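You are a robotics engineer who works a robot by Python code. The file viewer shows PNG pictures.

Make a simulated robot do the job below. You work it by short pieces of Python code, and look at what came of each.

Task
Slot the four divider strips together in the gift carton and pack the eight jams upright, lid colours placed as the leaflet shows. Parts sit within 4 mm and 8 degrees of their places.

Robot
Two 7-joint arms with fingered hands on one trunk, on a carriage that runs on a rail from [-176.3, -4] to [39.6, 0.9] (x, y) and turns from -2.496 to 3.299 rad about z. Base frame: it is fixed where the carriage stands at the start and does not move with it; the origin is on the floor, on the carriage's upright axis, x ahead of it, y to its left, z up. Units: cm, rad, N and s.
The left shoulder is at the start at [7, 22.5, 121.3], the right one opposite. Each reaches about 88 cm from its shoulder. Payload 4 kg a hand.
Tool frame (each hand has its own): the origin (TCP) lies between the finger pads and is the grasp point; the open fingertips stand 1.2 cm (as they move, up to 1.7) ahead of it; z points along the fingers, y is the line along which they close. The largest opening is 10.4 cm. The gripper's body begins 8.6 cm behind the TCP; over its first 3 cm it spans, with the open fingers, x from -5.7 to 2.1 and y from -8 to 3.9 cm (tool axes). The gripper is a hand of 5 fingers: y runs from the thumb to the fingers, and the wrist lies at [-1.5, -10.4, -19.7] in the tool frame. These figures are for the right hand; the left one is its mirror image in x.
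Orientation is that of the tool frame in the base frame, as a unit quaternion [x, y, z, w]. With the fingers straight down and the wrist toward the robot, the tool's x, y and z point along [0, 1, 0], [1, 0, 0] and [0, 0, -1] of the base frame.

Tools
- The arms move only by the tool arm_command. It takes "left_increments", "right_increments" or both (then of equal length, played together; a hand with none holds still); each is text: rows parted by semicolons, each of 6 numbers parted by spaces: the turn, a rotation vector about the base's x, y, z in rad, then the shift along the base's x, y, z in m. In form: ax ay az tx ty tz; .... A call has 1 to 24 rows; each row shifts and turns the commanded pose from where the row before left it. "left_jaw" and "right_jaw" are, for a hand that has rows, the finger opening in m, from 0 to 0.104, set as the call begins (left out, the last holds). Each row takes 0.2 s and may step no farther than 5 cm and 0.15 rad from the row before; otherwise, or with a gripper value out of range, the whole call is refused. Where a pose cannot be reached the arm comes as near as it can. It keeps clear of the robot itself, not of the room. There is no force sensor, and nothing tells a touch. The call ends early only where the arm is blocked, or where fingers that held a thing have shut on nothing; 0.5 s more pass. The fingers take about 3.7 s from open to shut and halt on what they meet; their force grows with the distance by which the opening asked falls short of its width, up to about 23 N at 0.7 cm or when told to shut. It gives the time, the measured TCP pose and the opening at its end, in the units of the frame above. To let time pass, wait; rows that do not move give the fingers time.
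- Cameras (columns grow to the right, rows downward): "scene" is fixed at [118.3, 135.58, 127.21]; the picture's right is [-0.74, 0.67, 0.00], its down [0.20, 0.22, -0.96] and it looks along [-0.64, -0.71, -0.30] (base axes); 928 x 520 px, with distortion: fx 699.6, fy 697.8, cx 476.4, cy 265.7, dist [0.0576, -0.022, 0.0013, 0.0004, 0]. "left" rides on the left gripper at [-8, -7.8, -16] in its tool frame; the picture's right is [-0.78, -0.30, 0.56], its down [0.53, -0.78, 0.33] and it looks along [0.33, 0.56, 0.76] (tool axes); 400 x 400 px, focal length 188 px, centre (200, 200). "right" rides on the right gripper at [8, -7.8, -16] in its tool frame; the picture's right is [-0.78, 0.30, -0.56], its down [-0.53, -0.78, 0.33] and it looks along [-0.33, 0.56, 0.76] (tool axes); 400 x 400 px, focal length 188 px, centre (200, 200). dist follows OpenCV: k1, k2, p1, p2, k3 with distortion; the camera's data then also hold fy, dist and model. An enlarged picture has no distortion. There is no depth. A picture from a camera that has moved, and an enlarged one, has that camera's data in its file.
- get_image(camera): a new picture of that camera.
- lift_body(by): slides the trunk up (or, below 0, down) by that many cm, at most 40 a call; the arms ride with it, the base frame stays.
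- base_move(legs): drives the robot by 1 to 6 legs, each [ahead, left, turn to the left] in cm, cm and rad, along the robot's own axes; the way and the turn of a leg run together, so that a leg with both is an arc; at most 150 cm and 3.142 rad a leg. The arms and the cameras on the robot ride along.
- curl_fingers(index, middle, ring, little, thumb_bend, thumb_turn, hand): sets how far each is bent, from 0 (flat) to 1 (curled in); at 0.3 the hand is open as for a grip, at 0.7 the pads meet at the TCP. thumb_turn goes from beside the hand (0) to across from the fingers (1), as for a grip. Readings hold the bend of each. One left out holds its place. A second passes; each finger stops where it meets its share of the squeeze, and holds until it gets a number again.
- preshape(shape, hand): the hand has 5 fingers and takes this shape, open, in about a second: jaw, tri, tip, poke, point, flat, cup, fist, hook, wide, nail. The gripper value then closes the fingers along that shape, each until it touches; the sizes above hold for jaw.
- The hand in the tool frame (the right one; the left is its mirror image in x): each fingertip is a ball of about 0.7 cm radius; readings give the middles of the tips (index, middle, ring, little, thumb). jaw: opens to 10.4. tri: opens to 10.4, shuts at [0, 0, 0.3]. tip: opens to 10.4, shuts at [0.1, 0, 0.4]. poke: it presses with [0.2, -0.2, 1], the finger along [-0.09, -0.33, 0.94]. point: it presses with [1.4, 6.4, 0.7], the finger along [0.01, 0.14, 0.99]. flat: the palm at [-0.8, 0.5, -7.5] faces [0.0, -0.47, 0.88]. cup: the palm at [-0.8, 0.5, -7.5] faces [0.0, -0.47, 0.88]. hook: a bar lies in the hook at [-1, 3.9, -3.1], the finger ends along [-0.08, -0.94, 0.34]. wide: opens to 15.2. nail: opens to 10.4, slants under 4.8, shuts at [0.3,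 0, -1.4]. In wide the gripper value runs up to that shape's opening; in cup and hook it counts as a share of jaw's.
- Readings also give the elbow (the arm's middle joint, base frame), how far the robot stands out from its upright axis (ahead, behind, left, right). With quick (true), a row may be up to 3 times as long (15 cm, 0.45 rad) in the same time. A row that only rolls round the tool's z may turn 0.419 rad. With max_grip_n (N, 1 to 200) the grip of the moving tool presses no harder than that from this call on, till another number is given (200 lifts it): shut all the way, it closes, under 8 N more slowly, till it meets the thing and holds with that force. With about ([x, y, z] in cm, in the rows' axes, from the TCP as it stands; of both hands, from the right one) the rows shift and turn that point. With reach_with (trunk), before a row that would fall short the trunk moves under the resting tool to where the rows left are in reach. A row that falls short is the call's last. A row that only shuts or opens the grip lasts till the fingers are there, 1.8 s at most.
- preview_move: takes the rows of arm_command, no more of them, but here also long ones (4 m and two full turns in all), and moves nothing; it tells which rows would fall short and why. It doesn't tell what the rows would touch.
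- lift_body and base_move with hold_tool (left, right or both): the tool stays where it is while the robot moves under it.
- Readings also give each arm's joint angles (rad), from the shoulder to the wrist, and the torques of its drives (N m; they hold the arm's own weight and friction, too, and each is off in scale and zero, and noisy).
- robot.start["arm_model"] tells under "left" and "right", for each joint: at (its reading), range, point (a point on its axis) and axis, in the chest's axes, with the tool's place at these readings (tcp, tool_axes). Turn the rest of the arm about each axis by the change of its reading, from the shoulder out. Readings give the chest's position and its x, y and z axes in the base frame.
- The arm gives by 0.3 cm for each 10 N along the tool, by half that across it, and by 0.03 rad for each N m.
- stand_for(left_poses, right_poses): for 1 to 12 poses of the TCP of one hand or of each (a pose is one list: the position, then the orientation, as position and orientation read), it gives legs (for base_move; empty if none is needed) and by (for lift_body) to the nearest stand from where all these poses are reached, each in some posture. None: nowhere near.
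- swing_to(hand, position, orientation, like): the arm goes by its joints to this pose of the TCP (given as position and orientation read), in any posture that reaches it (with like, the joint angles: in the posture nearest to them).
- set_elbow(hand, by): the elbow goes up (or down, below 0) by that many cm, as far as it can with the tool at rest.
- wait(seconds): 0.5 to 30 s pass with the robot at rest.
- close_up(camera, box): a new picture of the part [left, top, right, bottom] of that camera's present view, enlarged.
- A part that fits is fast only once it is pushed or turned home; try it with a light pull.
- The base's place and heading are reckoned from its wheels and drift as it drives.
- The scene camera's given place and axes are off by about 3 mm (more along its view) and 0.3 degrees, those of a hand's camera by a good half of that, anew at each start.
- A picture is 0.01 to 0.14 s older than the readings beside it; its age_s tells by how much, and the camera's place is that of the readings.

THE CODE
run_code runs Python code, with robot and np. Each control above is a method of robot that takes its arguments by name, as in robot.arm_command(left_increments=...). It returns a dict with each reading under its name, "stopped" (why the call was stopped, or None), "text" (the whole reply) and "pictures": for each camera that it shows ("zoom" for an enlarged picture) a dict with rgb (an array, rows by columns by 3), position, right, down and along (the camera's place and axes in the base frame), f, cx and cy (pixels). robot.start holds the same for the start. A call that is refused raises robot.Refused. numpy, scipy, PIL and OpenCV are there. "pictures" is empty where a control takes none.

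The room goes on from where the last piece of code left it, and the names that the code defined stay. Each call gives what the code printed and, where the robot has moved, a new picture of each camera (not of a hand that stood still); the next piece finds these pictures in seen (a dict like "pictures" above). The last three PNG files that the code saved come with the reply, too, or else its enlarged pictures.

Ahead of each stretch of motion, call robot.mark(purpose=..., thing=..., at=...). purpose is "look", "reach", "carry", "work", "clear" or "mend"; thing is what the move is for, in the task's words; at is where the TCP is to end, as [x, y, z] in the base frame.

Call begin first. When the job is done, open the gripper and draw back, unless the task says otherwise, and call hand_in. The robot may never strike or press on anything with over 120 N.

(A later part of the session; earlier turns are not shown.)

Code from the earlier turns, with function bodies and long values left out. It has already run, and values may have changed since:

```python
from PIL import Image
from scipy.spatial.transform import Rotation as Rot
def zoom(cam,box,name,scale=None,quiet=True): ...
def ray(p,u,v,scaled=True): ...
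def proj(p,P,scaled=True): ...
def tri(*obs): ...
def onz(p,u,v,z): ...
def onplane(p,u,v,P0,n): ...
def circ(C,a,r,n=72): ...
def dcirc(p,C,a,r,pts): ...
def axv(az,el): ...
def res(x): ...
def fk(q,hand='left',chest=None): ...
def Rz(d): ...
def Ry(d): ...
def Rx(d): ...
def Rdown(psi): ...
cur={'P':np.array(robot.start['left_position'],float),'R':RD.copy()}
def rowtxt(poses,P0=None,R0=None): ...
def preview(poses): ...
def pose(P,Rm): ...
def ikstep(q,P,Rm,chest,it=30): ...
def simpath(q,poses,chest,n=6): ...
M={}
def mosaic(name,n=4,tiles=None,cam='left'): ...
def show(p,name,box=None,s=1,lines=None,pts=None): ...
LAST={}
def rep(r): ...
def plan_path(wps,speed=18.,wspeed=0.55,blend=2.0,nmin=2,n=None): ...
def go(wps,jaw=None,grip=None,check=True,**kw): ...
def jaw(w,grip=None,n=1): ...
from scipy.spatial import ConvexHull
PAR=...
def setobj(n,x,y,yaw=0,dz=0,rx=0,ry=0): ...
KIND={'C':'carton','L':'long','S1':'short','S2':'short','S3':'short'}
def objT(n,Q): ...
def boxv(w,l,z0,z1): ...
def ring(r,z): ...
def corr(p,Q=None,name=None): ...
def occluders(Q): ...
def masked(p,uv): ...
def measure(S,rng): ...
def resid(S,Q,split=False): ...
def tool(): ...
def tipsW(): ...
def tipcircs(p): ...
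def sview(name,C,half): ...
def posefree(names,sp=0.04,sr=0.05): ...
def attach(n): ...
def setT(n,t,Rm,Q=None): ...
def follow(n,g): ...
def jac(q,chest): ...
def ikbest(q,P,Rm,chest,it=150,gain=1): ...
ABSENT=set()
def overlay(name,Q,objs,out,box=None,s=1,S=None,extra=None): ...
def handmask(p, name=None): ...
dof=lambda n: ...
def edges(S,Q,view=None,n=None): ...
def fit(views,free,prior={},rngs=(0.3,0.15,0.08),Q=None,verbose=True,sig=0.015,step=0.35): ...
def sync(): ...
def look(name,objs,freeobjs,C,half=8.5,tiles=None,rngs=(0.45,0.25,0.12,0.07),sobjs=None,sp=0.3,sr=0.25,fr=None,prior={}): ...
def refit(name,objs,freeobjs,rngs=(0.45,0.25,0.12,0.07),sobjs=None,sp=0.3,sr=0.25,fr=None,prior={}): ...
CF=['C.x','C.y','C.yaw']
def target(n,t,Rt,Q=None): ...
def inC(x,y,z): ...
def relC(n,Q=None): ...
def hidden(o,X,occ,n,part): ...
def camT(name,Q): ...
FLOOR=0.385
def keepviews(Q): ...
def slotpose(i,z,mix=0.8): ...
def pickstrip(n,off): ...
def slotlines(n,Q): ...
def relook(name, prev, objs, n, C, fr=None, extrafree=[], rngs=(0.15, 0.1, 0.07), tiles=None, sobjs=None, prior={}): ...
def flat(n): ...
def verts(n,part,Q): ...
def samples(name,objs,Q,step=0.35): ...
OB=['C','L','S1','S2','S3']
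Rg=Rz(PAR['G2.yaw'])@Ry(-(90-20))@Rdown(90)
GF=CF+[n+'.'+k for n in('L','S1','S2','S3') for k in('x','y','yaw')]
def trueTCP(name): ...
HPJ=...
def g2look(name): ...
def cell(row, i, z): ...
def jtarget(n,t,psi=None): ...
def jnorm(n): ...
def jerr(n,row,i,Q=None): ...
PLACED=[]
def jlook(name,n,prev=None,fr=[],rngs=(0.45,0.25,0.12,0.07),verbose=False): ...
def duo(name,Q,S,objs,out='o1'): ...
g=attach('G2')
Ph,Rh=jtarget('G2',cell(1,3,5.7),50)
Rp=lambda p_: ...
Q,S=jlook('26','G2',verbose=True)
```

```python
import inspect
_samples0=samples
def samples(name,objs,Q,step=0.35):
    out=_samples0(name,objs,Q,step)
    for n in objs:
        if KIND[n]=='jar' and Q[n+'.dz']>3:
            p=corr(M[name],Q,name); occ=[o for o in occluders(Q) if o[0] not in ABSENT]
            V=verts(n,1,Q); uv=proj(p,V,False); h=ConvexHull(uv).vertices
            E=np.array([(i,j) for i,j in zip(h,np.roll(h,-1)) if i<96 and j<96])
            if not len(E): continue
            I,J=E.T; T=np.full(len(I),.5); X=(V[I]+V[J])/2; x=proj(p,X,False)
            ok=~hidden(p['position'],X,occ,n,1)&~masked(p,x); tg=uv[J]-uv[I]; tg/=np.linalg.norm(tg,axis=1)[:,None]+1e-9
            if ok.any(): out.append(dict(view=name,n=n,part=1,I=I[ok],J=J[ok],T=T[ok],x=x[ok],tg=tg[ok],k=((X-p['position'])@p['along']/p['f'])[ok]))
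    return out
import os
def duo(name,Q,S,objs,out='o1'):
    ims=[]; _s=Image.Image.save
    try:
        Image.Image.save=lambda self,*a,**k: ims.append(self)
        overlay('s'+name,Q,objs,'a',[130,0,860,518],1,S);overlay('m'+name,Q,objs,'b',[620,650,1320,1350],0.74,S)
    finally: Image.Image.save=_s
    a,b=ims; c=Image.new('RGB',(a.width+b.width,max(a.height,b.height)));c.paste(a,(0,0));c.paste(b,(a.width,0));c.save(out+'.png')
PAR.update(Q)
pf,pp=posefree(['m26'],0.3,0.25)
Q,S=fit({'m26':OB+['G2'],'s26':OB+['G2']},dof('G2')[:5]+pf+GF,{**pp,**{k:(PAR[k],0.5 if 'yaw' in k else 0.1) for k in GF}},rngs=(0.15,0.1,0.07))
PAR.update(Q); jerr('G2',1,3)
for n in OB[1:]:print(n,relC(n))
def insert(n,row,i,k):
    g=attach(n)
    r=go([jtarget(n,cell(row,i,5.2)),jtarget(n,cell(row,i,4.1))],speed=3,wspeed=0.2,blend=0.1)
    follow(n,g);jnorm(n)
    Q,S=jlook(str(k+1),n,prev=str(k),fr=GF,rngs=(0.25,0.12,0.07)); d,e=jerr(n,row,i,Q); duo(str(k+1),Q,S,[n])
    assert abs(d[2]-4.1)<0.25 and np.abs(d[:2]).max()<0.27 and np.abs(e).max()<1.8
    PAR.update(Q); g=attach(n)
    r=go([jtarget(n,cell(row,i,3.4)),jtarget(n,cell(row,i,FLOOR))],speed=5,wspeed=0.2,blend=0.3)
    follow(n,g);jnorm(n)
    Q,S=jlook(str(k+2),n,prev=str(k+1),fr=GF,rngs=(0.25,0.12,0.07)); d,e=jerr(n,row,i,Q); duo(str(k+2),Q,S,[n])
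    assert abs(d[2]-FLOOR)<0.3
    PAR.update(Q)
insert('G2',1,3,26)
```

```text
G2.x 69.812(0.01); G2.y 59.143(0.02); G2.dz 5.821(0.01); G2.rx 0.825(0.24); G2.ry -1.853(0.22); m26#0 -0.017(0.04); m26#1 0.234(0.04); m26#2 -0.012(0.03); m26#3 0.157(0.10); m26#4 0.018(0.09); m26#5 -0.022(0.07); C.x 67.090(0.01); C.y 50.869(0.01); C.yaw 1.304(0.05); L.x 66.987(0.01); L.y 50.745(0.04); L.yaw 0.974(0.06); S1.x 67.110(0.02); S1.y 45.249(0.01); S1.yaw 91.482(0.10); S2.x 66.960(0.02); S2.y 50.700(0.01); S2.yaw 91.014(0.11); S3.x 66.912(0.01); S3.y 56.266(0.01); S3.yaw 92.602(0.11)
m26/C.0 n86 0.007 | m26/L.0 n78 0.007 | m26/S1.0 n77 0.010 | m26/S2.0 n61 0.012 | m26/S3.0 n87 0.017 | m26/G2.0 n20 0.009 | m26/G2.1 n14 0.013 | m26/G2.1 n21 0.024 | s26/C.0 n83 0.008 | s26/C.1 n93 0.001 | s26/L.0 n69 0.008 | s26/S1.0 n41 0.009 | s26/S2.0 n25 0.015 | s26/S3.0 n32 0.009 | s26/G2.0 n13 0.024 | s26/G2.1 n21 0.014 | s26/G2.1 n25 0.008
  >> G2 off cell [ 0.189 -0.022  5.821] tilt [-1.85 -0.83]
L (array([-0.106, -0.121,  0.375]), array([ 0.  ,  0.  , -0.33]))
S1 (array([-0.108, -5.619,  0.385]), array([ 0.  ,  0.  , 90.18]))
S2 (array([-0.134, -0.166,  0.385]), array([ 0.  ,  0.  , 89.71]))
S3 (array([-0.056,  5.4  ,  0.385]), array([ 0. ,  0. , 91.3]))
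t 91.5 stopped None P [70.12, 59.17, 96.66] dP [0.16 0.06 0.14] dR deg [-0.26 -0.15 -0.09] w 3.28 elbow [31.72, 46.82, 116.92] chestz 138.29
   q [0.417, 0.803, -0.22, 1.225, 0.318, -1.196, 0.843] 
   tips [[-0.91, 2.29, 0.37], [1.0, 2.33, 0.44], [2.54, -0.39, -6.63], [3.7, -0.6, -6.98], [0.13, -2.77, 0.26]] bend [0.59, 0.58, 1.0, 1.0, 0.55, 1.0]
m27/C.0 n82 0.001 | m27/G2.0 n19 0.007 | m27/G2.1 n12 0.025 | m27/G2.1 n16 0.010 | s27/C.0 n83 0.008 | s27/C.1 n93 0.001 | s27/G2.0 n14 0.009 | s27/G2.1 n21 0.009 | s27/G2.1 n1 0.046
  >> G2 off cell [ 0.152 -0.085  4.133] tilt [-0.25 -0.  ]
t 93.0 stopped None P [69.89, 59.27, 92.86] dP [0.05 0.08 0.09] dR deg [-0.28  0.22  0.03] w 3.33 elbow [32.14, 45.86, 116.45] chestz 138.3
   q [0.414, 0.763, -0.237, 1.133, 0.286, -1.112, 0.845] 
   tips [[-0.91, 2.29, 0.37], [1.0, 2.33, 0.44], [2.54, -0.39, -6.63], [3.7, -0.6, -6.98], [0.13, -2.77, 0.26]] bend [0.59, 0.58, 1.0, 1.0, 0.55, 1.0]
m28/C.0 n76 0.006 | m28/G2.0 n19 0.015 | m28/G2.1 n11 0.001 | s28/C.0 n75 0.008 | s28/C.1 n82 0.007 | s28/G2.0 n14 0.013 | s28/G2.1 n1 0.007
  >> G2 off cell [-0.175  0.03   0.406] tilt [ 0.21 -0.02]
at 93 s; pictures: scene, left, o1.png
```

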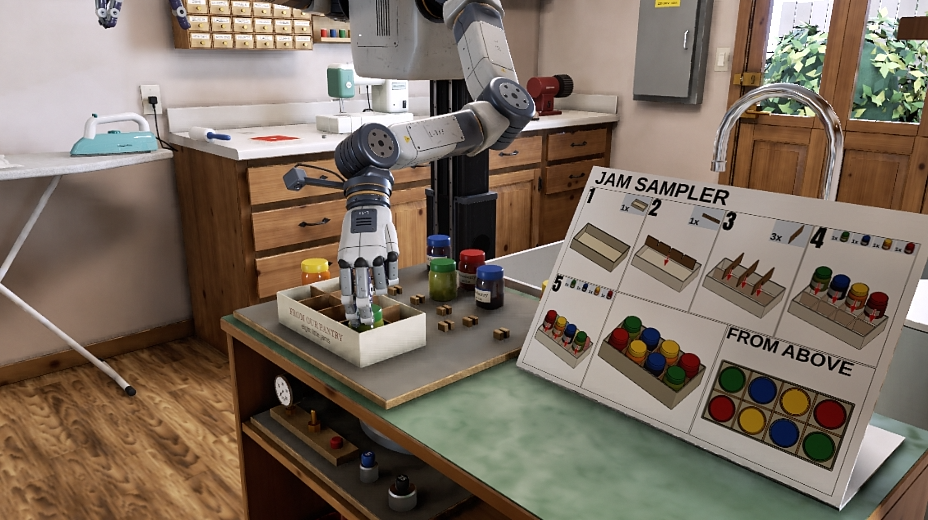

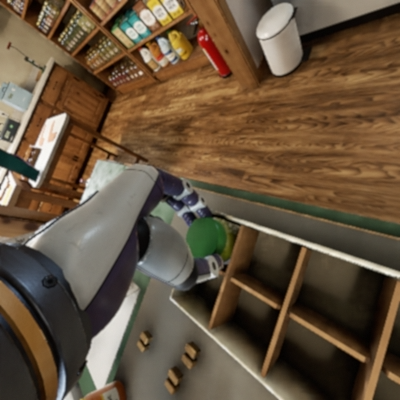

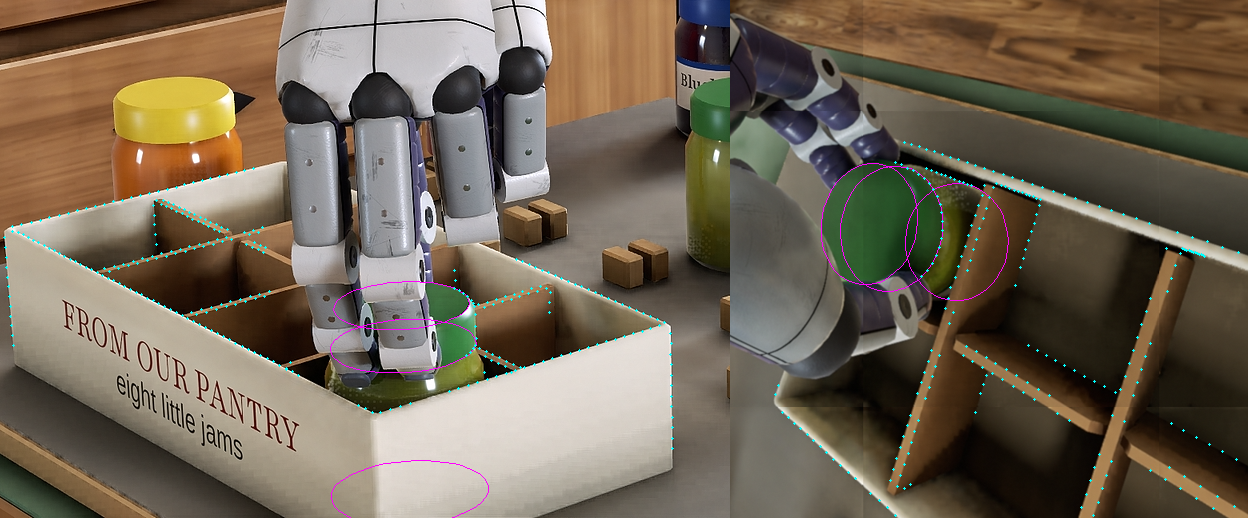

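```python
NAME={'G':'green','B':'blue','Y':'yellow','R':'red'}
def thing(n): return NAME[n[0]]+'-lidded jam'
def release(n,w=5.4):
    robot.mark(purpose='clear',thing=thing(n),at=[float(v) for v in cur['P']+[0,0,5]])
    jaw(w); flat(n); PLACED.append(n)
def pickP(n,psi):
    t,_=objT(n,PAR); Rk=Rdown(psi); P=t+Rk@[0,0.15,0]+[-0.05,0,0]; P[2]=92.42; return P,Rk
def fetch(n,psi,via=[],h=5):
    P,Rk=pickP(n,psi)
    robot.mark(purpose='reach',thing=thing(n),at=[float(v) for v in P])
    go([(cur['P']+[0,0,4.8],cur['R'])]+via+[(P+[0,0,h],Rk),(P+[0,0,2.3],Rk)],speed=14,wspeed=0.55,blend=2)
    assert np.abs(np.array(LAST['left_position'])-cur['P']).max()<0.4
    go([(P,Rk)],jaw=6.3,speed=4)
    assert np.abs(np.array(LAST['left_position'])-cur['P']).max()<0.35
    jaw(0,grip=15)
    assert 3.0<LAST['left_gripper_width']<4.4
def carry(n,row,i,psi,k,via=None,top=100.6):
    g=attach(n); Ph,Rh=jtarget(n,cell(row,i,7.3),psi)
    robot.mark(purpose='carry',thing=thing(n),at=[float(v) for v in Ph-[0,0,6.9]])
    up=lambda P:np.array([P[0],P[1],top])
    go((via or [(up(cur['P']),cur['R'])])+[(up(Ph)+[0,0,0.6],Rh),(Ph,Rh)],speed=13,wspeed=0.55,blend=1.5)
    follow(n,g);jnorm(n)
    Q,S=jlook(str(k),n,fr=GF+[a+b for a in PLACED for b in('.x','.y')]); d,e=jerr(n,row,i,Q); duo(str(k),Q,S,[n]); return Q
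def insert(n,row,i,k):
    g=attach(n)
    r=go([jtarget(n,cell(row,i,6.2)),jtarget(n,cell(row,i,4.1))],speed=4,wspeed=0.2,blend=0.2)
    follow(n,g);jnorm(n)
    Q,S=jlook(str(k+1),n,prev=str(k),fr=GF,rngs=(0.25,0.12,0.07)); d,e=jerr(n,row,i,Q); duo(str(k+1),Q,S,[n])
    PAR.update(Q)
    assert abs(d[2]-4.1)<0.3 and np.abs(d[:2]).max()<0.27 and np.abs(e).max()<1.8
    finish(n,row,i,k+1,d)
def finish(n,row,i,k,d):
    g=attach(n); h=np.r_[d[:2]*0.5,0]
    r=go([jtarget(n,cell(row,i,3.4)+h),jtarget(n,cell(row,i,FLOOR)+h)],speed=5,wspeed=0.2,blend=0.3)
    follow(n,g);jnorm(n)
    Q,S=jlook(str(k+1),n,prev=str(k),fr=GF,rngs=(0.25,0.12,0.07)); d,e=jerr(n,row,i,Q); duo(str(k+1),Q,S,[n],'o0')
    PAR.update(Q)
    assert abs(d[2]-FLOOR)<0.3
def rep(r):
    LAST.clear();LAST.update({k:v for k,v in r.items() if k!='pictures'})
    print('t',r['t'],r['stopped'],'P',r['left_position'],'dP',np.round(np.array(r['left_position'])-cur['P'],2),'w',r['left_gripper_width'],'elbow',r['left_elbow'],'q',np.round(r['left_joint angles'],2))
release('G2')
fetch('B2',35)
Q=carry('B2',1,2,35,30)
```

```text
t 94.3 None P [69.98, 59.3, 92.68] dP [ 0.14  0.11 -0.09] w 5.48 elbow [32.26, 45.95, 115.91] q [ 0.41  0.76 -0.24  1.13  0.29 -1.11  0.84]
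t 97.9 None P [43.4, 55.77, 94.78] dP [ 0.18 -0.13  0.06] w 5.52 elbow [3.06, 46.88, 121.09] q [-0.86  0.75  0.57  1.98  0.52 -0.86  0.7 ]
t 99.3 None P [43.38, 56.05, 92.22] dP [ 0.16  0.15 -0.2 ] w 6.2 elbow [3.49, 46.47, 120.18] q [-0.83  0.73  0.52  1.92  0.48 -0.81  0.69]
t 101.3 None P [43.41, 56.05, 92.23] dP [ 0.19  0.15 -0.19] w 3.53 elbow [3.49, 46.47, 120.18] q [-0.83  0.73  0.52  1.92  0.48 -0.81  0.69]
t 105.0 None P [69.83, 53.68, 99.76] dP [0.02 0.02 0.04] w 3.54 elbow [28.38, 48.84, 117.85] q [ 0.29  0.88 -0.18  1.47  0.49 -1.16  0.72]
m30/C.0 n125 0.007 | m30/L.0 n110 0.097 | m30/S1.0 n64 0.072 | m30/B2.0 n20 0.010 | m30/B2.1 n12 0.038 | m30/B2.1 n19 0.017 | s30/C.0 n93 0.006 | s30/C.1 n93 0.007 | s30/S3.0 n29 0.057 | s30/B2.0 n10 0.102 | s30/B2.1 n20 0.023 | s30/B2.1 n26 0.029
  >> B2 off cell [-0.099 -0.051  7.512] tilt [-0.07  0.25]
at 105 s; pictures: scene, left, o1.png
```

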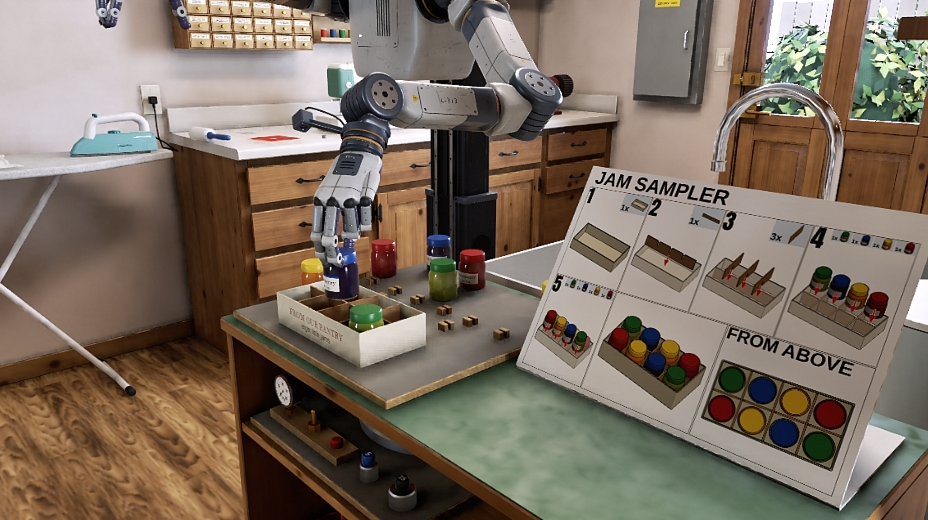

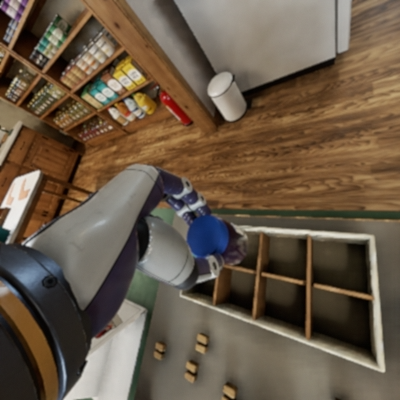

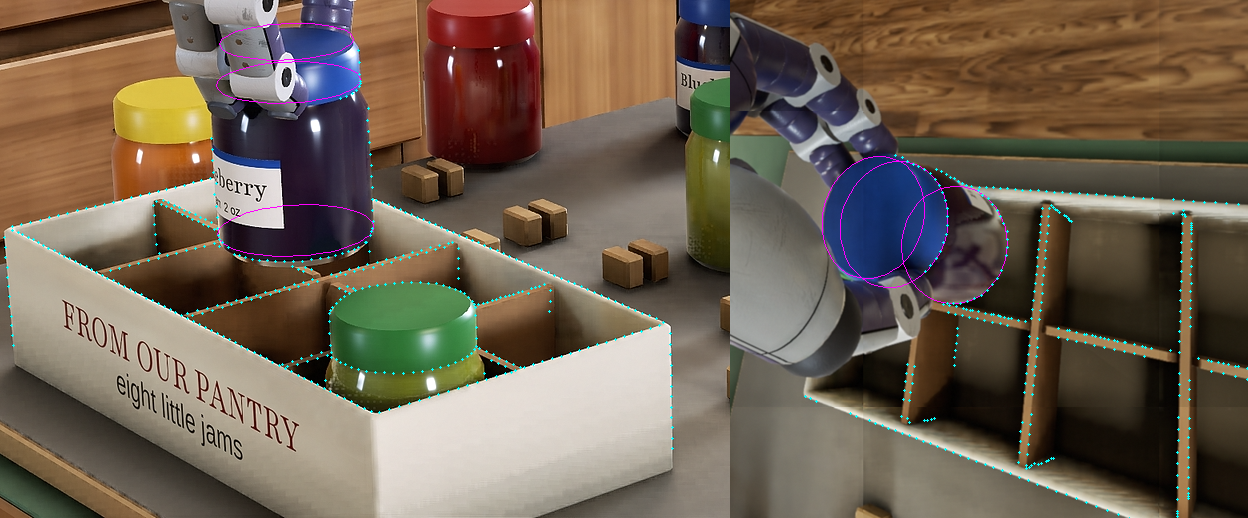

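```python
_samples1=samples
def samples(name,objs,Q,step=0.35):
    out=[]
    for s in _samples1(name,objs,Q,step):
        if KIND[s['n']] in('long','short'):
            ok=(s['I']>=4)&(s['J']>=4)
            if not ok.any(): continue
            s={k:(v[ok] if isinstance(v,np.ndarray) else v) for k,v in s.items()}
        out.append(s)
    return out
_measure0=measure
def measure(S,rng): return sum([_measure0([s],min(rng,0.13) if KIND[s['n']] in('long','short') else rng) for s in S],[])
GF=CF+['L.x','L.yaw']+[n+k for n in('S1','S2','S3') for k in('.y','.yaw')]
def grid(Q=None):
    Q=PAR if Q is None else Q
    print('  C',[round(float(Q[k]),2) for k in CF],' '.join('%s %s %.1f'%(n,np.round(relC(n,Q)[0][:2],2),relC(n,Q)[1][2]) for n in OB[1:]),' '.join('%s %s'%(n,np.round(relC(n,Q)[0][:2],2)) for n in PLACED))
grid();grid(Q)
for k in Q:
    if k.split('.')[0] not in OB[1:]: PAR[k]=Q[k]
pf,pp=posefree(['m30'],0.3,0.25)
Q,S=fit({'m30':OB+['B2'],'s30':OB+['B2']},dof('B2')[:5]+pf+GF,{**pp,**{k:(PAR[k],0.5 if 'yaw' in k else 0.1) for k in GF}},rngs=(0.15,0.1,0.07),verbose=False)
PAR.update(Q);grid();d,e=jerr('B2',1,2)
assert np.abs(d[:2]).max()<0.25
insert('B2',1,2,30);grid()
```

```text
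C [67.09, 50.87, 1.3] L [-0.11 -0.14] -0.3 S1 [ 0.14 -5.62] 90.2 S2 [ 0.11 -0.17] 89.7 S3 [0.11 5.4 ] 91.4 G2 [2.54 8.27]
  C [67.1, 50.88, 1.28] L [-0.11 -0.12] -0.3 S1 [ 0.11 -5.33] 90.2 S2 [-0.14 -0.2 ] 89.8 S3 [0.   5.36] 91.8 G2 [2.52 8.24]
  C [67.1, 50.89, 1.3] L [-0.11 -0.16] -0.3 S1 [ 0.14 -5.64] 90.2 S2 [ 0.1 -0.2] 89.7 S3 [0.1  5.38] 91.5 G2 [2.52 8.23]
  >> B2 off cell [-0.102 -0.037  7.514] tilt [ 0.16 -0.01]
t 106.9 None P [69.93, 53.87, 96.25] dP [ 0.04  0.17 -0.06] w 3.54 elbow [28.53, 47.54, 116.51] q [ 0.28  0.84 -0.2   1.4   0.45 -1.08  0.72]
m31/C.0 n128 0.004 | m31/S3.0 n2 0.060 | m31/B2.0 n20 0.010 | m31/B2.1 n11 0.023 | m31/B2.1 n19 0.010 | s31/C.0 n89 0.008 | s31/C.1 n93 0.008 | s31/B2.0 n9 0.014 | s31/B2.1 n15 0.021
  >> B2 off cell [ 0.071 -0.031  4.02 ] tilt [0.31 0.3 ]
t 108.5 None P [69.94, 53.73, 92.87] dP [0.12 0.05 0.2 ] w 3.54 elbow [28.98, 47.0, 115.87] q [ 0.26  0.8  -0.22  1.33  0.41 -0.99  0.72]
m32/C.0 n114 0.008 | m32/B2.0 n20 0.013 | m32/B2.1 n9 0.013 | s32/C.0 n80 0.006 | s32/C.1 n82 0.002 | s32/B2.0 n2 0.020
  >> B2 off cell [ 0.1   -0.04   0.305] tilt [-0.43  0.19]
  C [67.1, 50.88, 1.29] L [-0.1  -0.15] -0.3 S1 [ 0.14 -5.64] 90.1 S2 [ 0.1 -0.2] 89.6 S3 [0.1  5.41] 91.4 G2 [2.52 8.24]
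at 108 s; pictures: scene, left, o1.png, o0.png
```

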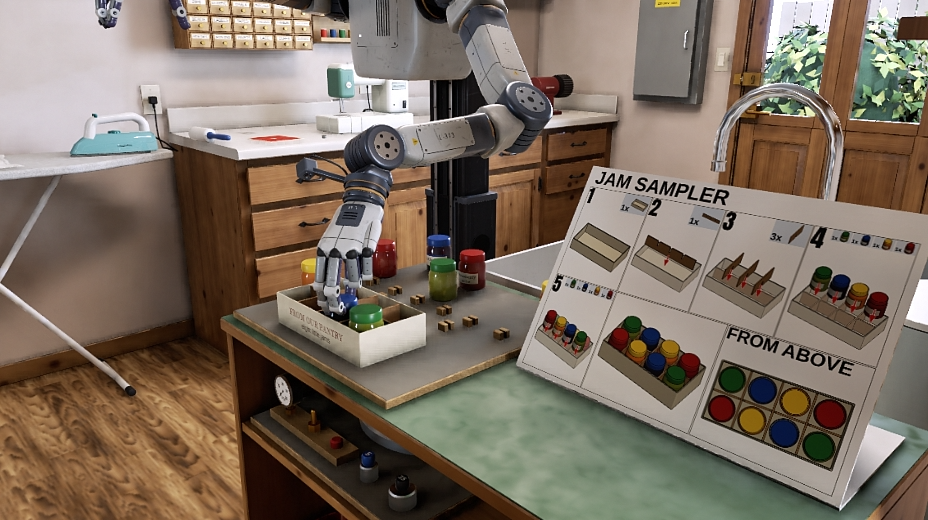

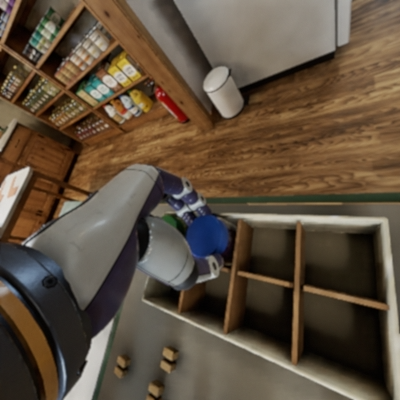

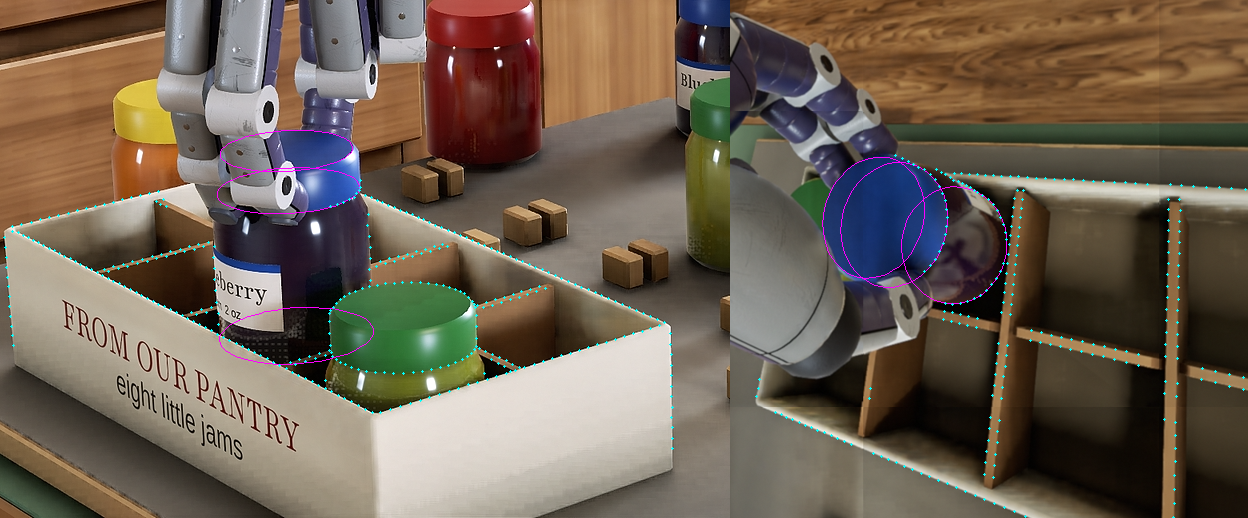

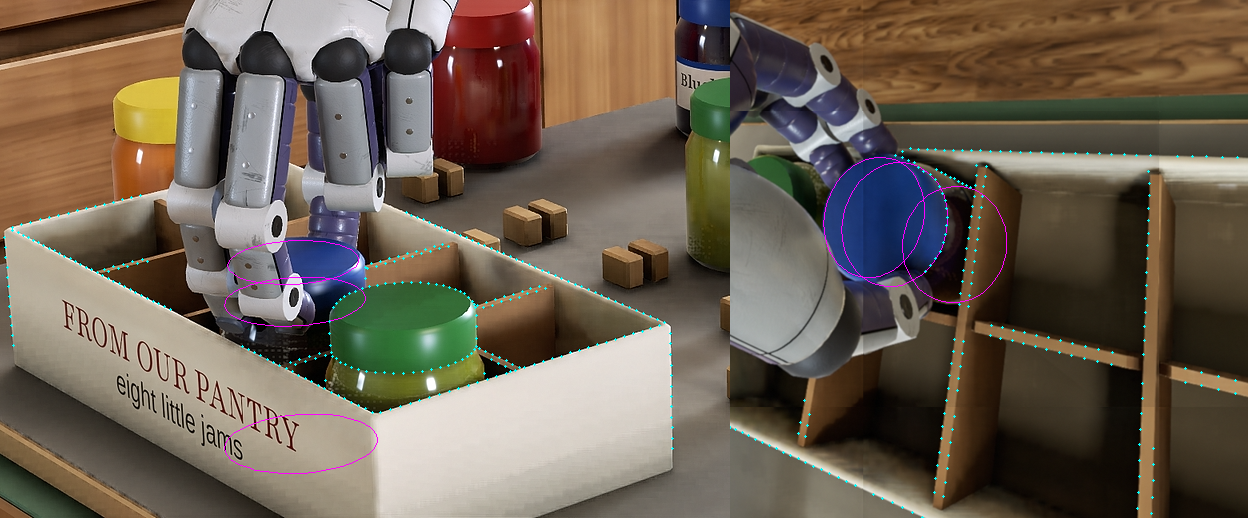

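```python
for n in('S1','S2','S3'):
    t,e=relC(n); P=inC(-0.11,t[1],0); PAR[n+'.x'],PAR[n+'.y']=P[:2]
def pickP(n,psi):
    t,_=objT(n,PAR); Rk=Rdown(psi); P=t+Rk@[0,0.1,0]+[-0.08,0,0]; P[2]=92.48; return P,Rk
def fetch(n,psi,via=[],h=5,w=6.1):
    P,Rk=pickP(n,psi)
    robot.mark(purpose='reach',thing=thing(n),at=[float(v) for v in P])
    poses=plan_path([(cur['P']+[0,0,4.8],cur['R'])]+via+[(P+[0,0,h],Rk),(P+[0,0,2.2],Rk)],speed=14,wspeed=0.55,blend=2)
    poses+=[(P+[0,0,z],Rk) for z in(1.5,0.85,0.3,0)]
    a={'left_increments':rowtxt(poses)}; pv=robot.preview_move(**a)
    if 'every row is in reach' not in pv['text']: raise RuntimeError(pv['text'])
    if w: a['left_jaw']=w/100
    r=robot.arm_command(**a); cur['P'],cur['R']=poses[-1]; rep(r)
    assert not r['stopped'] and np.abs(np.array(LAST['left_position'])-cur['P']).max()<0.35
    jaw(0,grip=15)
    assert 3.0<LAST['left_gripper_width']<4.4
def pack(n,row,i,psi,k,**kw):
    Q=carry(n,row,i,psi,k,**kw); grid(Q)
    d,e=jerr(n,row,i,Q)
    assert np.abs(d[:2]).max()<0.4 and abs(d[2]-7.3)<0.4 and np.abs(e).max()<3
    assert max(abs(Q[a]-PAR[a]) for a in GF if 'yaw' not in a)<0.12
    PAR.update(Q); insert(n,row,i,k); grid()
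release('B2')
fetch('Y1',35)
pack('Y1',1,1,35,40)
```

```text
t 109.8 None P [69.94, 53.73, 92.87] dP [0.12 0.05 0.2 ] w 5.39 elbow [28.98, 47.0, 115.87] q [ 0.26  0.8  -0.22  1.33  0.41 -0.99  0.72]
t 113.6 None P [63.17, 33.92, 92.58] dP [ 0.16 -0.13  0.1 ] w 5.99 elbow [24.59, 42.65, 110.88] q [ 0.09  0.64 -0.37  1.86  0.06 -1.36  1.11]
t 115.4 None P [63.18, 33.93, 92.57] dP [ 0.17 -0.12  0.09] w 3.78 elbow [24.59, 42.65, 110.88] q [ 0.09  0.65 -0.37  1.86  0.06 -1.36  1.11]
t 118.2 None P [69.94, 48.17, 100.0] dP [0.09 0.1  0.22] w 3.47 elbow [28.88, 47.15, 116.14] q [ 0.29  0.8  -0.19  1.6   0.38 -1.27  0.8 ]
m40/C.0 n102 0.008 | m40/C.1 n28 0.021 | m40/S2.0 n12 0.036 | m40/Y1.0 n21 0.008 | m40/Y1.1 n11 0.018 | m40/Y1.1 n21 0.010 | s40/C.0 n99 0.003 | s40/C.1 n93 0.009 | s40/Y1.0 n12 0.021 | s40/Y1.1 n21 0.009 | s40/Y1.1 n26 0.008
  >> Y1 off cell [-0.004  0.209  7.38 ] tilt [0.22 0.52]
  C [67.1, 50.9, 1.3] L [-0.1  -0.17] -0.3 S1 [-0.11 -5.68] 90.1 S2 [-0.11 -0.21] 89.8 S3 [-0.11  5.4 ] 91.3 G2 [2.52 8.22] B2 [2.71 2.5 ]
  >> Y1 off cell [-0.004  0.209  7.38 ] tilt [0.22 0.52]
t 119.9 None P [69.87, 47.83, 96.49] dP [ 0.03  0.02 -0.01] w 3.47 elbow [28.36, 45.75, 114.61] q [ 0.26  0.76 -0.21  1.55  0.32 -1.19  0.82]
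m41/C.0 n102 0.007 | m41/C.1 n27 0.013 | m41/Y1.0 n6 0.039 | m41/Y1.1 n11 0.025 | m41/Y1.1 n16 0.045 | s41/C.0 n100 0.008 | s41/C.1 n93 0.008 | s41/Y1.0 n12 0.008 | s41/Y1.1 n15 0.025
  >> Y1 off cell [0.037 0.095 4.091] tilt [-0.08  0.15]
t 121.6 None P [69.82, 47.92, 93.03] dP [-0.01  0.21  0.24] w 3.47 elbow [28.38, 45.13, 114.02] q [ 0.25  0.74 -0.25  1.47  0.29 -1.1   0.84]
m42/C.0 n89 0.004 | m42/C.1 n29 0.012 | m42/S1.0 n36 0.045 | m42/Y1.0 n21 0.013 | m42/Y1.1 n7 0.007 | s42/C.0 n90 0.008 | s42/C.1 n86 0.008 | s42/S1.0 n17 0.038 | s42/Y1.0 n3 0.107
  >> Y1 off cell [-0.16  -0.147  0.32 ] tilt [ 0.24 -0.34]
  C [67.1, 50.87, 1.28] L [-0.13 -0.14] -0.1 S1 [-0.11 -5.66] 89.5 S2 [-0.11 -0.19] 89.8 S3 [-0.12  5.39] 91.6 G2 [2.52 8.25] B2 [2.71 2.53]
at 122 s; pictures: scene, left, o1.png, o0.png
```

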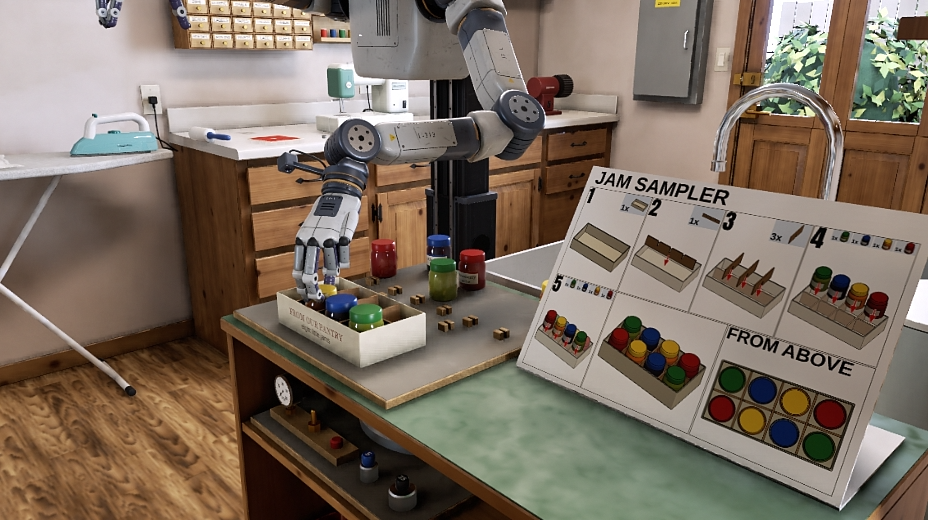

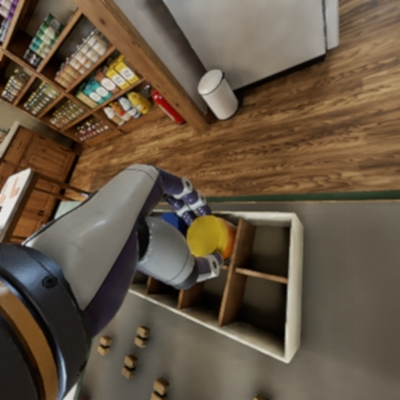

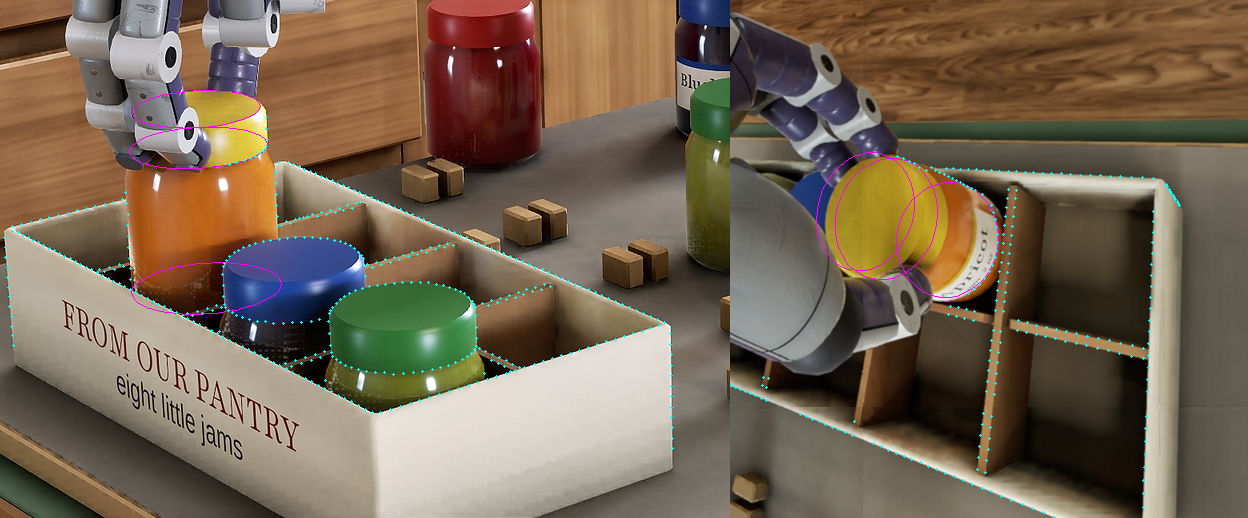

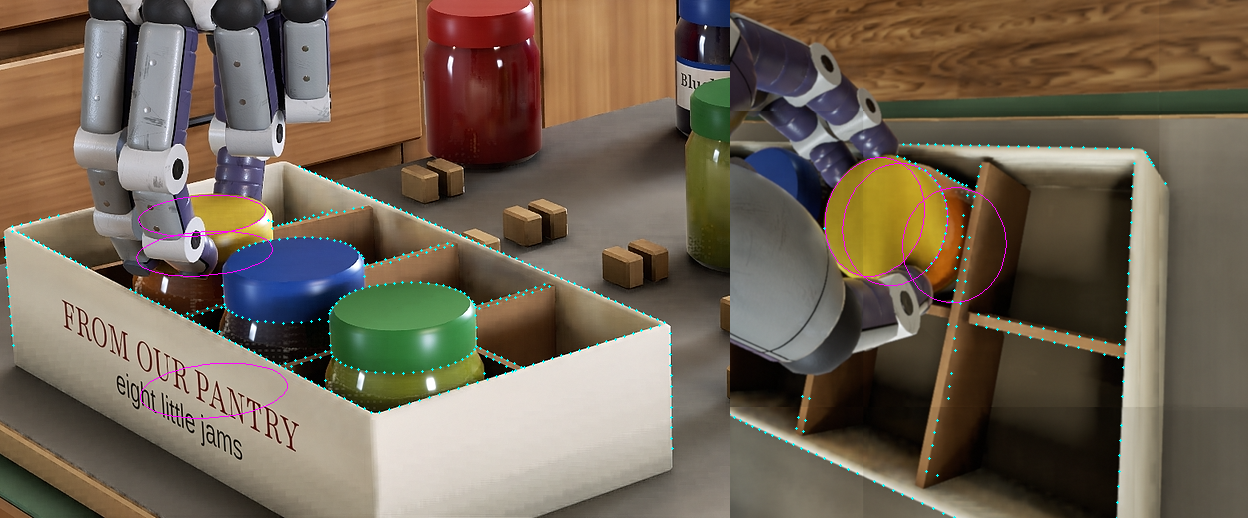

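```python
def handmask(p,name=None):
    P,Rm=tool(); T=np.array(LAST['left_fingertips']); q=corr(p,PAR,name); polys=[]
    chains=[[T[i],T[i]+[0,1.2,-0.8],[T[i][0]*1.3,min(T[i][1]+2.2,5.8),-3.3],[T[i][0]*1.5,3.0,-7.7]] for i in (0,1)]
    chains+=[[T[2],[3,1.5,-3.2],[3.2,2.5,-8]],[T[3],[4.5,0.5,-4.3],[5,1.8,-8.5]],[T[4]+[0,-0.6,-2.2],[0,-4,-6],[0,-3,-11]],[[0,2,-9],[4,1,-10],[1.5,-10,-20],[-2,-5,-14],[5,-5,-14]]]
    for ch in chains:
        segs=list(zip(ch[:-1],ch[1:])) if len(ch)<5 else [ch]
        for sg in segs:
            X=np.vstack([circ(P+Rm@np.array(c,float),P-q['position'],1.1,12) for c in sg]); uv=proj(q,X,False); polys.append(uv[ConvexHull(uv).vertices])
    p['mask']=polys
HPJ=np.array([(0,715),(70,715),(290,560),(380,485),(470,485),(560,505),(605,555),(635,620),(622,652),(570,680),(552,700),(552,715),(590,775),(650,760),(680,775),(680,835),(600,885),(530,885),(420,820),(360,940),(290,1020),(270,1200),(0,1200)],np.float32)/1200
handmask(M['s42']); M['m42']['handpoly']=HPJ
pf,pp=posefree(['m42'],0.3,0.25)
f=dof('Y1')[:5]+GF+['S1.ry','S2.ry']
Q,S=fit({'m42':OB+PLACED+['Y1'],'s42':OB+PLACED+['Y1']},f+pf,{**pp,**{k:(PAR[k],1 if k[-2:] in('aw','rx','ry') else 0.15) for k in f}},rngs=(0.2,0.12,0.07),step=0.2)
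grid(Q);print(relC('Y1',Q));jerr('Y1',1,1,Q)
overlay('s42',Q,['Y1'],'o1',[230,150,530,400],3,S);overlay('m42',Q,['Y1'],'o2',[700,800,1100,1150],2,S)
```

```text
Y1.x 69.686(0.03); Y1.y 47.815(0.06); Y1.dz 0.379(0.02); Y1.rx 0.465(0.59); Y1.ry 0.194(0.40); C.x 67.100(0.00); C.y 50.872(0.01); C.yaw 1.276(0.04); L.x 66.965(0.01); L.yaw 1.230(0.07); S1.y 45.236(0.07); S1.yaw 90.651(0.18); S2.y 50.700(0.07); S2.yaw 91.132(0.24); S3.y 56.262(0.02); S3.yaw 92.842(0.21); S1.ry -0.038(0.87); S2.ry -0.148(0.86); m42#0 0.099(0.03); m42#1 0.156(0.06); m42#2 -0.116(0.03); m42#3 0.032(0.16); m42#4 -0.222(0.08); m42#5 0.245(0.10)
m42/C.0 n160 0.005 | m42/C.1 n51 0.012 | m42/L.0 n44 0.014 | m42/S1.0 n56 0.045 | m42/S2.0 n11 0.031 | m42/S3.0 n18 0.018 | m42/B2.0 n2 0.042 | m42/Y1.0 n30 0.012 | m42/Y1.1 n13 0.007 | s42/C.0 n170 0.008 | s42/C.1 n163 0.007 | s42/L.0 n19 0.000 | s42/S1.0 n32 0.055 | s42/S2.0 n48 0.013 | s42/S3.0 n48 0.015 | s42/G2.0 n60 0.008 | s42/G2.1 n4 0.017 | s42/B2.0 n46 0.016 | s42/B2.1 n1 0.000 | s42/Y1.0 n16 0.028 | s42/Y1.1 n1 0.030
  C [67.1, 50.87, 1.28] L [-0.14 -0.14] -0.1 S1 [-0.11 -5.64] 89.4 S2 [-0.11 -0.17] 89.9 S3 [-0.12  5.39] 91.6 G2 [2.52 8.25] B2 [2.71 2.53]
(array([ 2.517, -3.113,  0.379]), array([ 0.46,  0.19, -1.28]))
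  >> Y1 off cell [-0.161 -0.177  0.379] tilt [ 0.19 -0.46]
at 122 s; pictures: o1.png, o2.png
```

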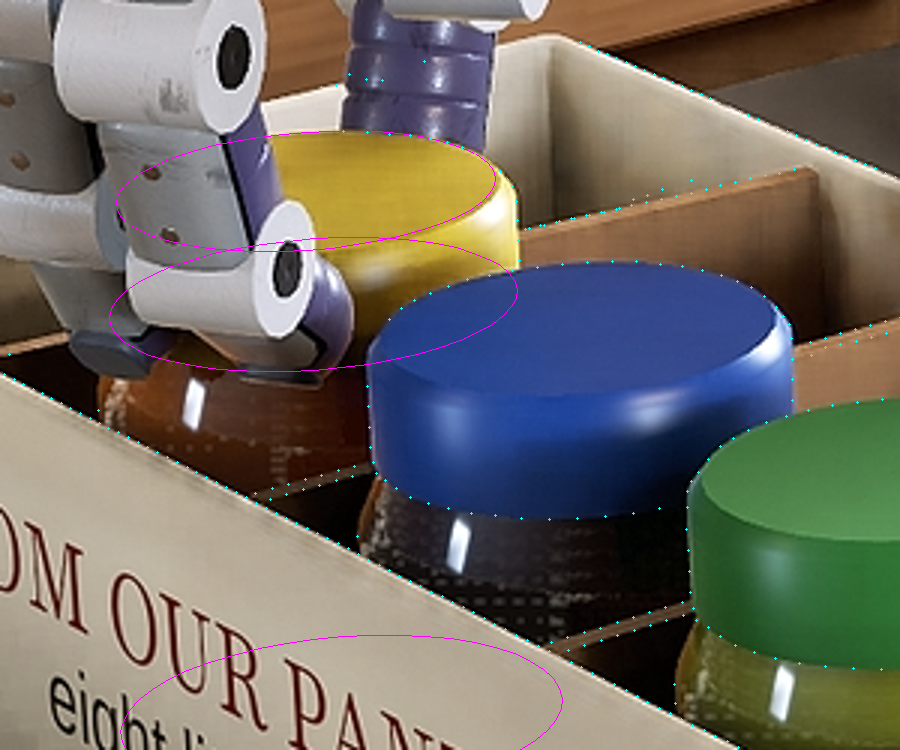

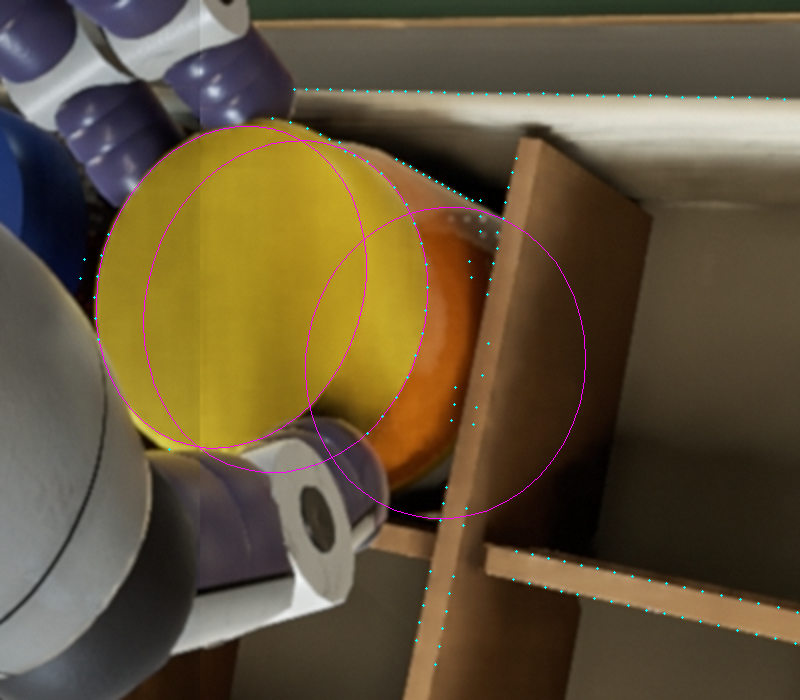

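```python
PAR.update(Q);PAR['S1.yaw']-=2.3;PAR['S1.ry']=0;PAR['S2.ry']=0
Q,S=fit({'m42':OB,'s42':OB},GF+pf,{**pp,**{k:(PAR[k],1.5 if 'yaw' in k else 0.15) for k in GF}},rngs=(0.13,0.12,0.07),step=0.2,verbose=False)
PAR.update(Q);grid()
robot.mark(purpose='mend',thing=thing('Y1'),at=[float(v) for v in cur['P']+[0.2,0.3,0]])
g=attach('Y1');P=cur['P']
r=go([(P+[0.05,0.08,0.35],cur['R']),(P+[0.2,0.3,0.35],cur['R']),(P+[0.2,0.3,0.03],cur['R'])],speed=2,blend=0.1)
follow('Y1',g);jnorm('Y1')
Q,S=jlook('43','Y1',prev='42',fr=GF,rngs=(0.3,0.2,0.12,0.07)); jerr('Y1',1,1,Q);grid(Q);print(relC('Y1',Q)); duo('43',Q,S,['Y1'])
```

```text
C [67.1, 50.88, 1.28] L [-0.14 -0.14] -0.0 S1 [-0.11 -5.65] 85.1 S2 [-0.11 -0.18] 89.8 S3 [-0.12  5.39] 91.5 G2 [2.52 8.24] B2 [2.71 2.53]
t 122.9 None P [69.93, 47.98, 92.99] dP [-0.1  -0.03  0.17] w 3.47 elbow [28.79, 45.14, 113.94] q [ 0.25  0.74 -0.25  1.46  0.29 -1.1   0.83]
m43/C.0 n89 0.008 | m43/C.1 n29 0.013 | m43/Y1.0 n29 0.012 | m43/Y1.1 n11 0.007 | s43/C.0 n94 0.009 | s43/C.1 n93 0.009 | s43/Y1.0 n14 0.015 | s43/Y1.1 n1 0.043
  >> Y1 off cell [0.084 0.121 0.409] tilt [-0.23 -0.3 ]
  C [67.1, 50.88, 1.28] L [-0.14 -0.15] -0.1 S1 [-0.11 -5.65] 85.2 S2 [-0.11 -0.19] 89.8 S3 [-0.11  5.38] 91.5 G2 [2.52 8.24] B2 [2.72 2.52]
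(array([ 2.772, -2.929,  0.409]), array([ 0.3 , -0.23, -1.28]))
at 123 s; pictures: scene, o1.png
```

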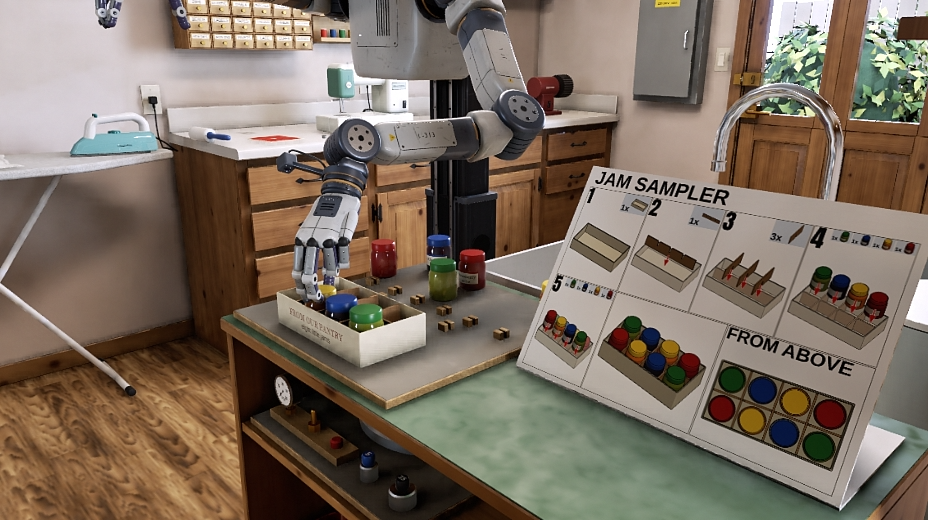

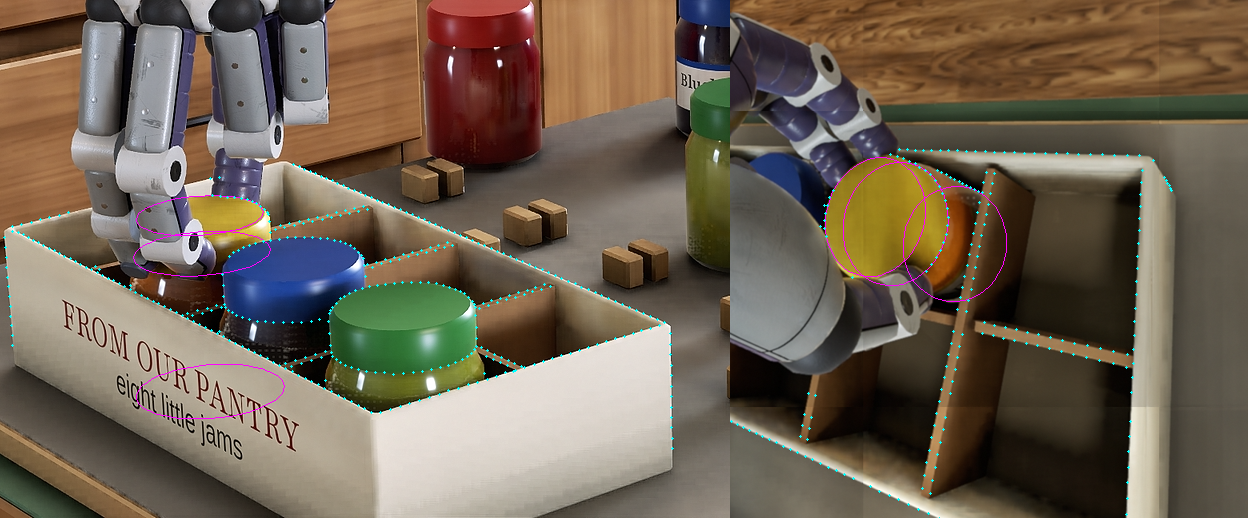

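```python
PAR.update(Q)
t,Rm=objT('Y1',PAR); c0,A0=camT('m43',PAR)
for nm in('40','41','42'):
    Q2=dict(PAR); c1,A1=camT('m'+nm,PAR); D=A1@A0.T; setT('Y1',c1+D@(t-c0),D@Rm,Q2); print(nm,'rigid',relC('Y1',Q2))
    if nm=='40': Q2['S1.yaw']=91.4
    M['m'+nm]['handpoly']=HPJ
    pf,pp=posefree(['m'+nm],0.3,0.25); f=dof('Y1')[:5]+['S1.yaw','S1.y']
    Q2,S=fit({'m'+nm:OB+PLACED+['Y1'],'s'+nm:OB+PLACED+['Y1']},f+pf,{**pp,**{k:(Q2[k],1.5 if k[-2:] in('aw','rx','ry') else 0.15) for k in f}},rngs=(0.15,0.12,0.07),Q=Q2,verbose=False)
    print('   fit',relC('Y1',Q2),relC('S1',Q2))
    if nm=='41': duo(nm,Q2,S,['Y1','S1'])
    if nm=='40': overlay('s40',Q2,[],'o2',[240,130,420,240],5,extra=[verts('Y1',1,Q2)[:48]])
```

```text
40 rigid (array([ 2.716, -2.683,  7.388]), array([-0.17, -0.03, -1.28]))
   fit (array([ 2.685, -2.731,  7.377]), array([-0.57,  0.21, -1.28])) (array([-0.109, -5.67 ,  0.385]), array([ 0. ,  0. , 90.1]))
41 rigid (array([ 2.604, -3.119,  3.948]), array([ 0.36, -0.1 , -1.27]))
   fit (array([ 2.588, -3.143,  3.944]), array([ 0.11, -0.3 , -1.27])) (array([-0.109, -5.682,  0.385]), array([ 0.  ,  0.  , 86.28]))
42 rigid (array([ 2.57 , -3.137,  0.353]), array([ 0.35, -0.13, -1.28]))
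   fit (array([ 2.526, -3.112,  0.383]), array([ 0.44,  0.08, -1.28])) (array([-0.108, -5.649,  0.385]), array([ 0.  ,  0.  , 85.14]))
at 123 s; pictures: o2.png, o1.png
```

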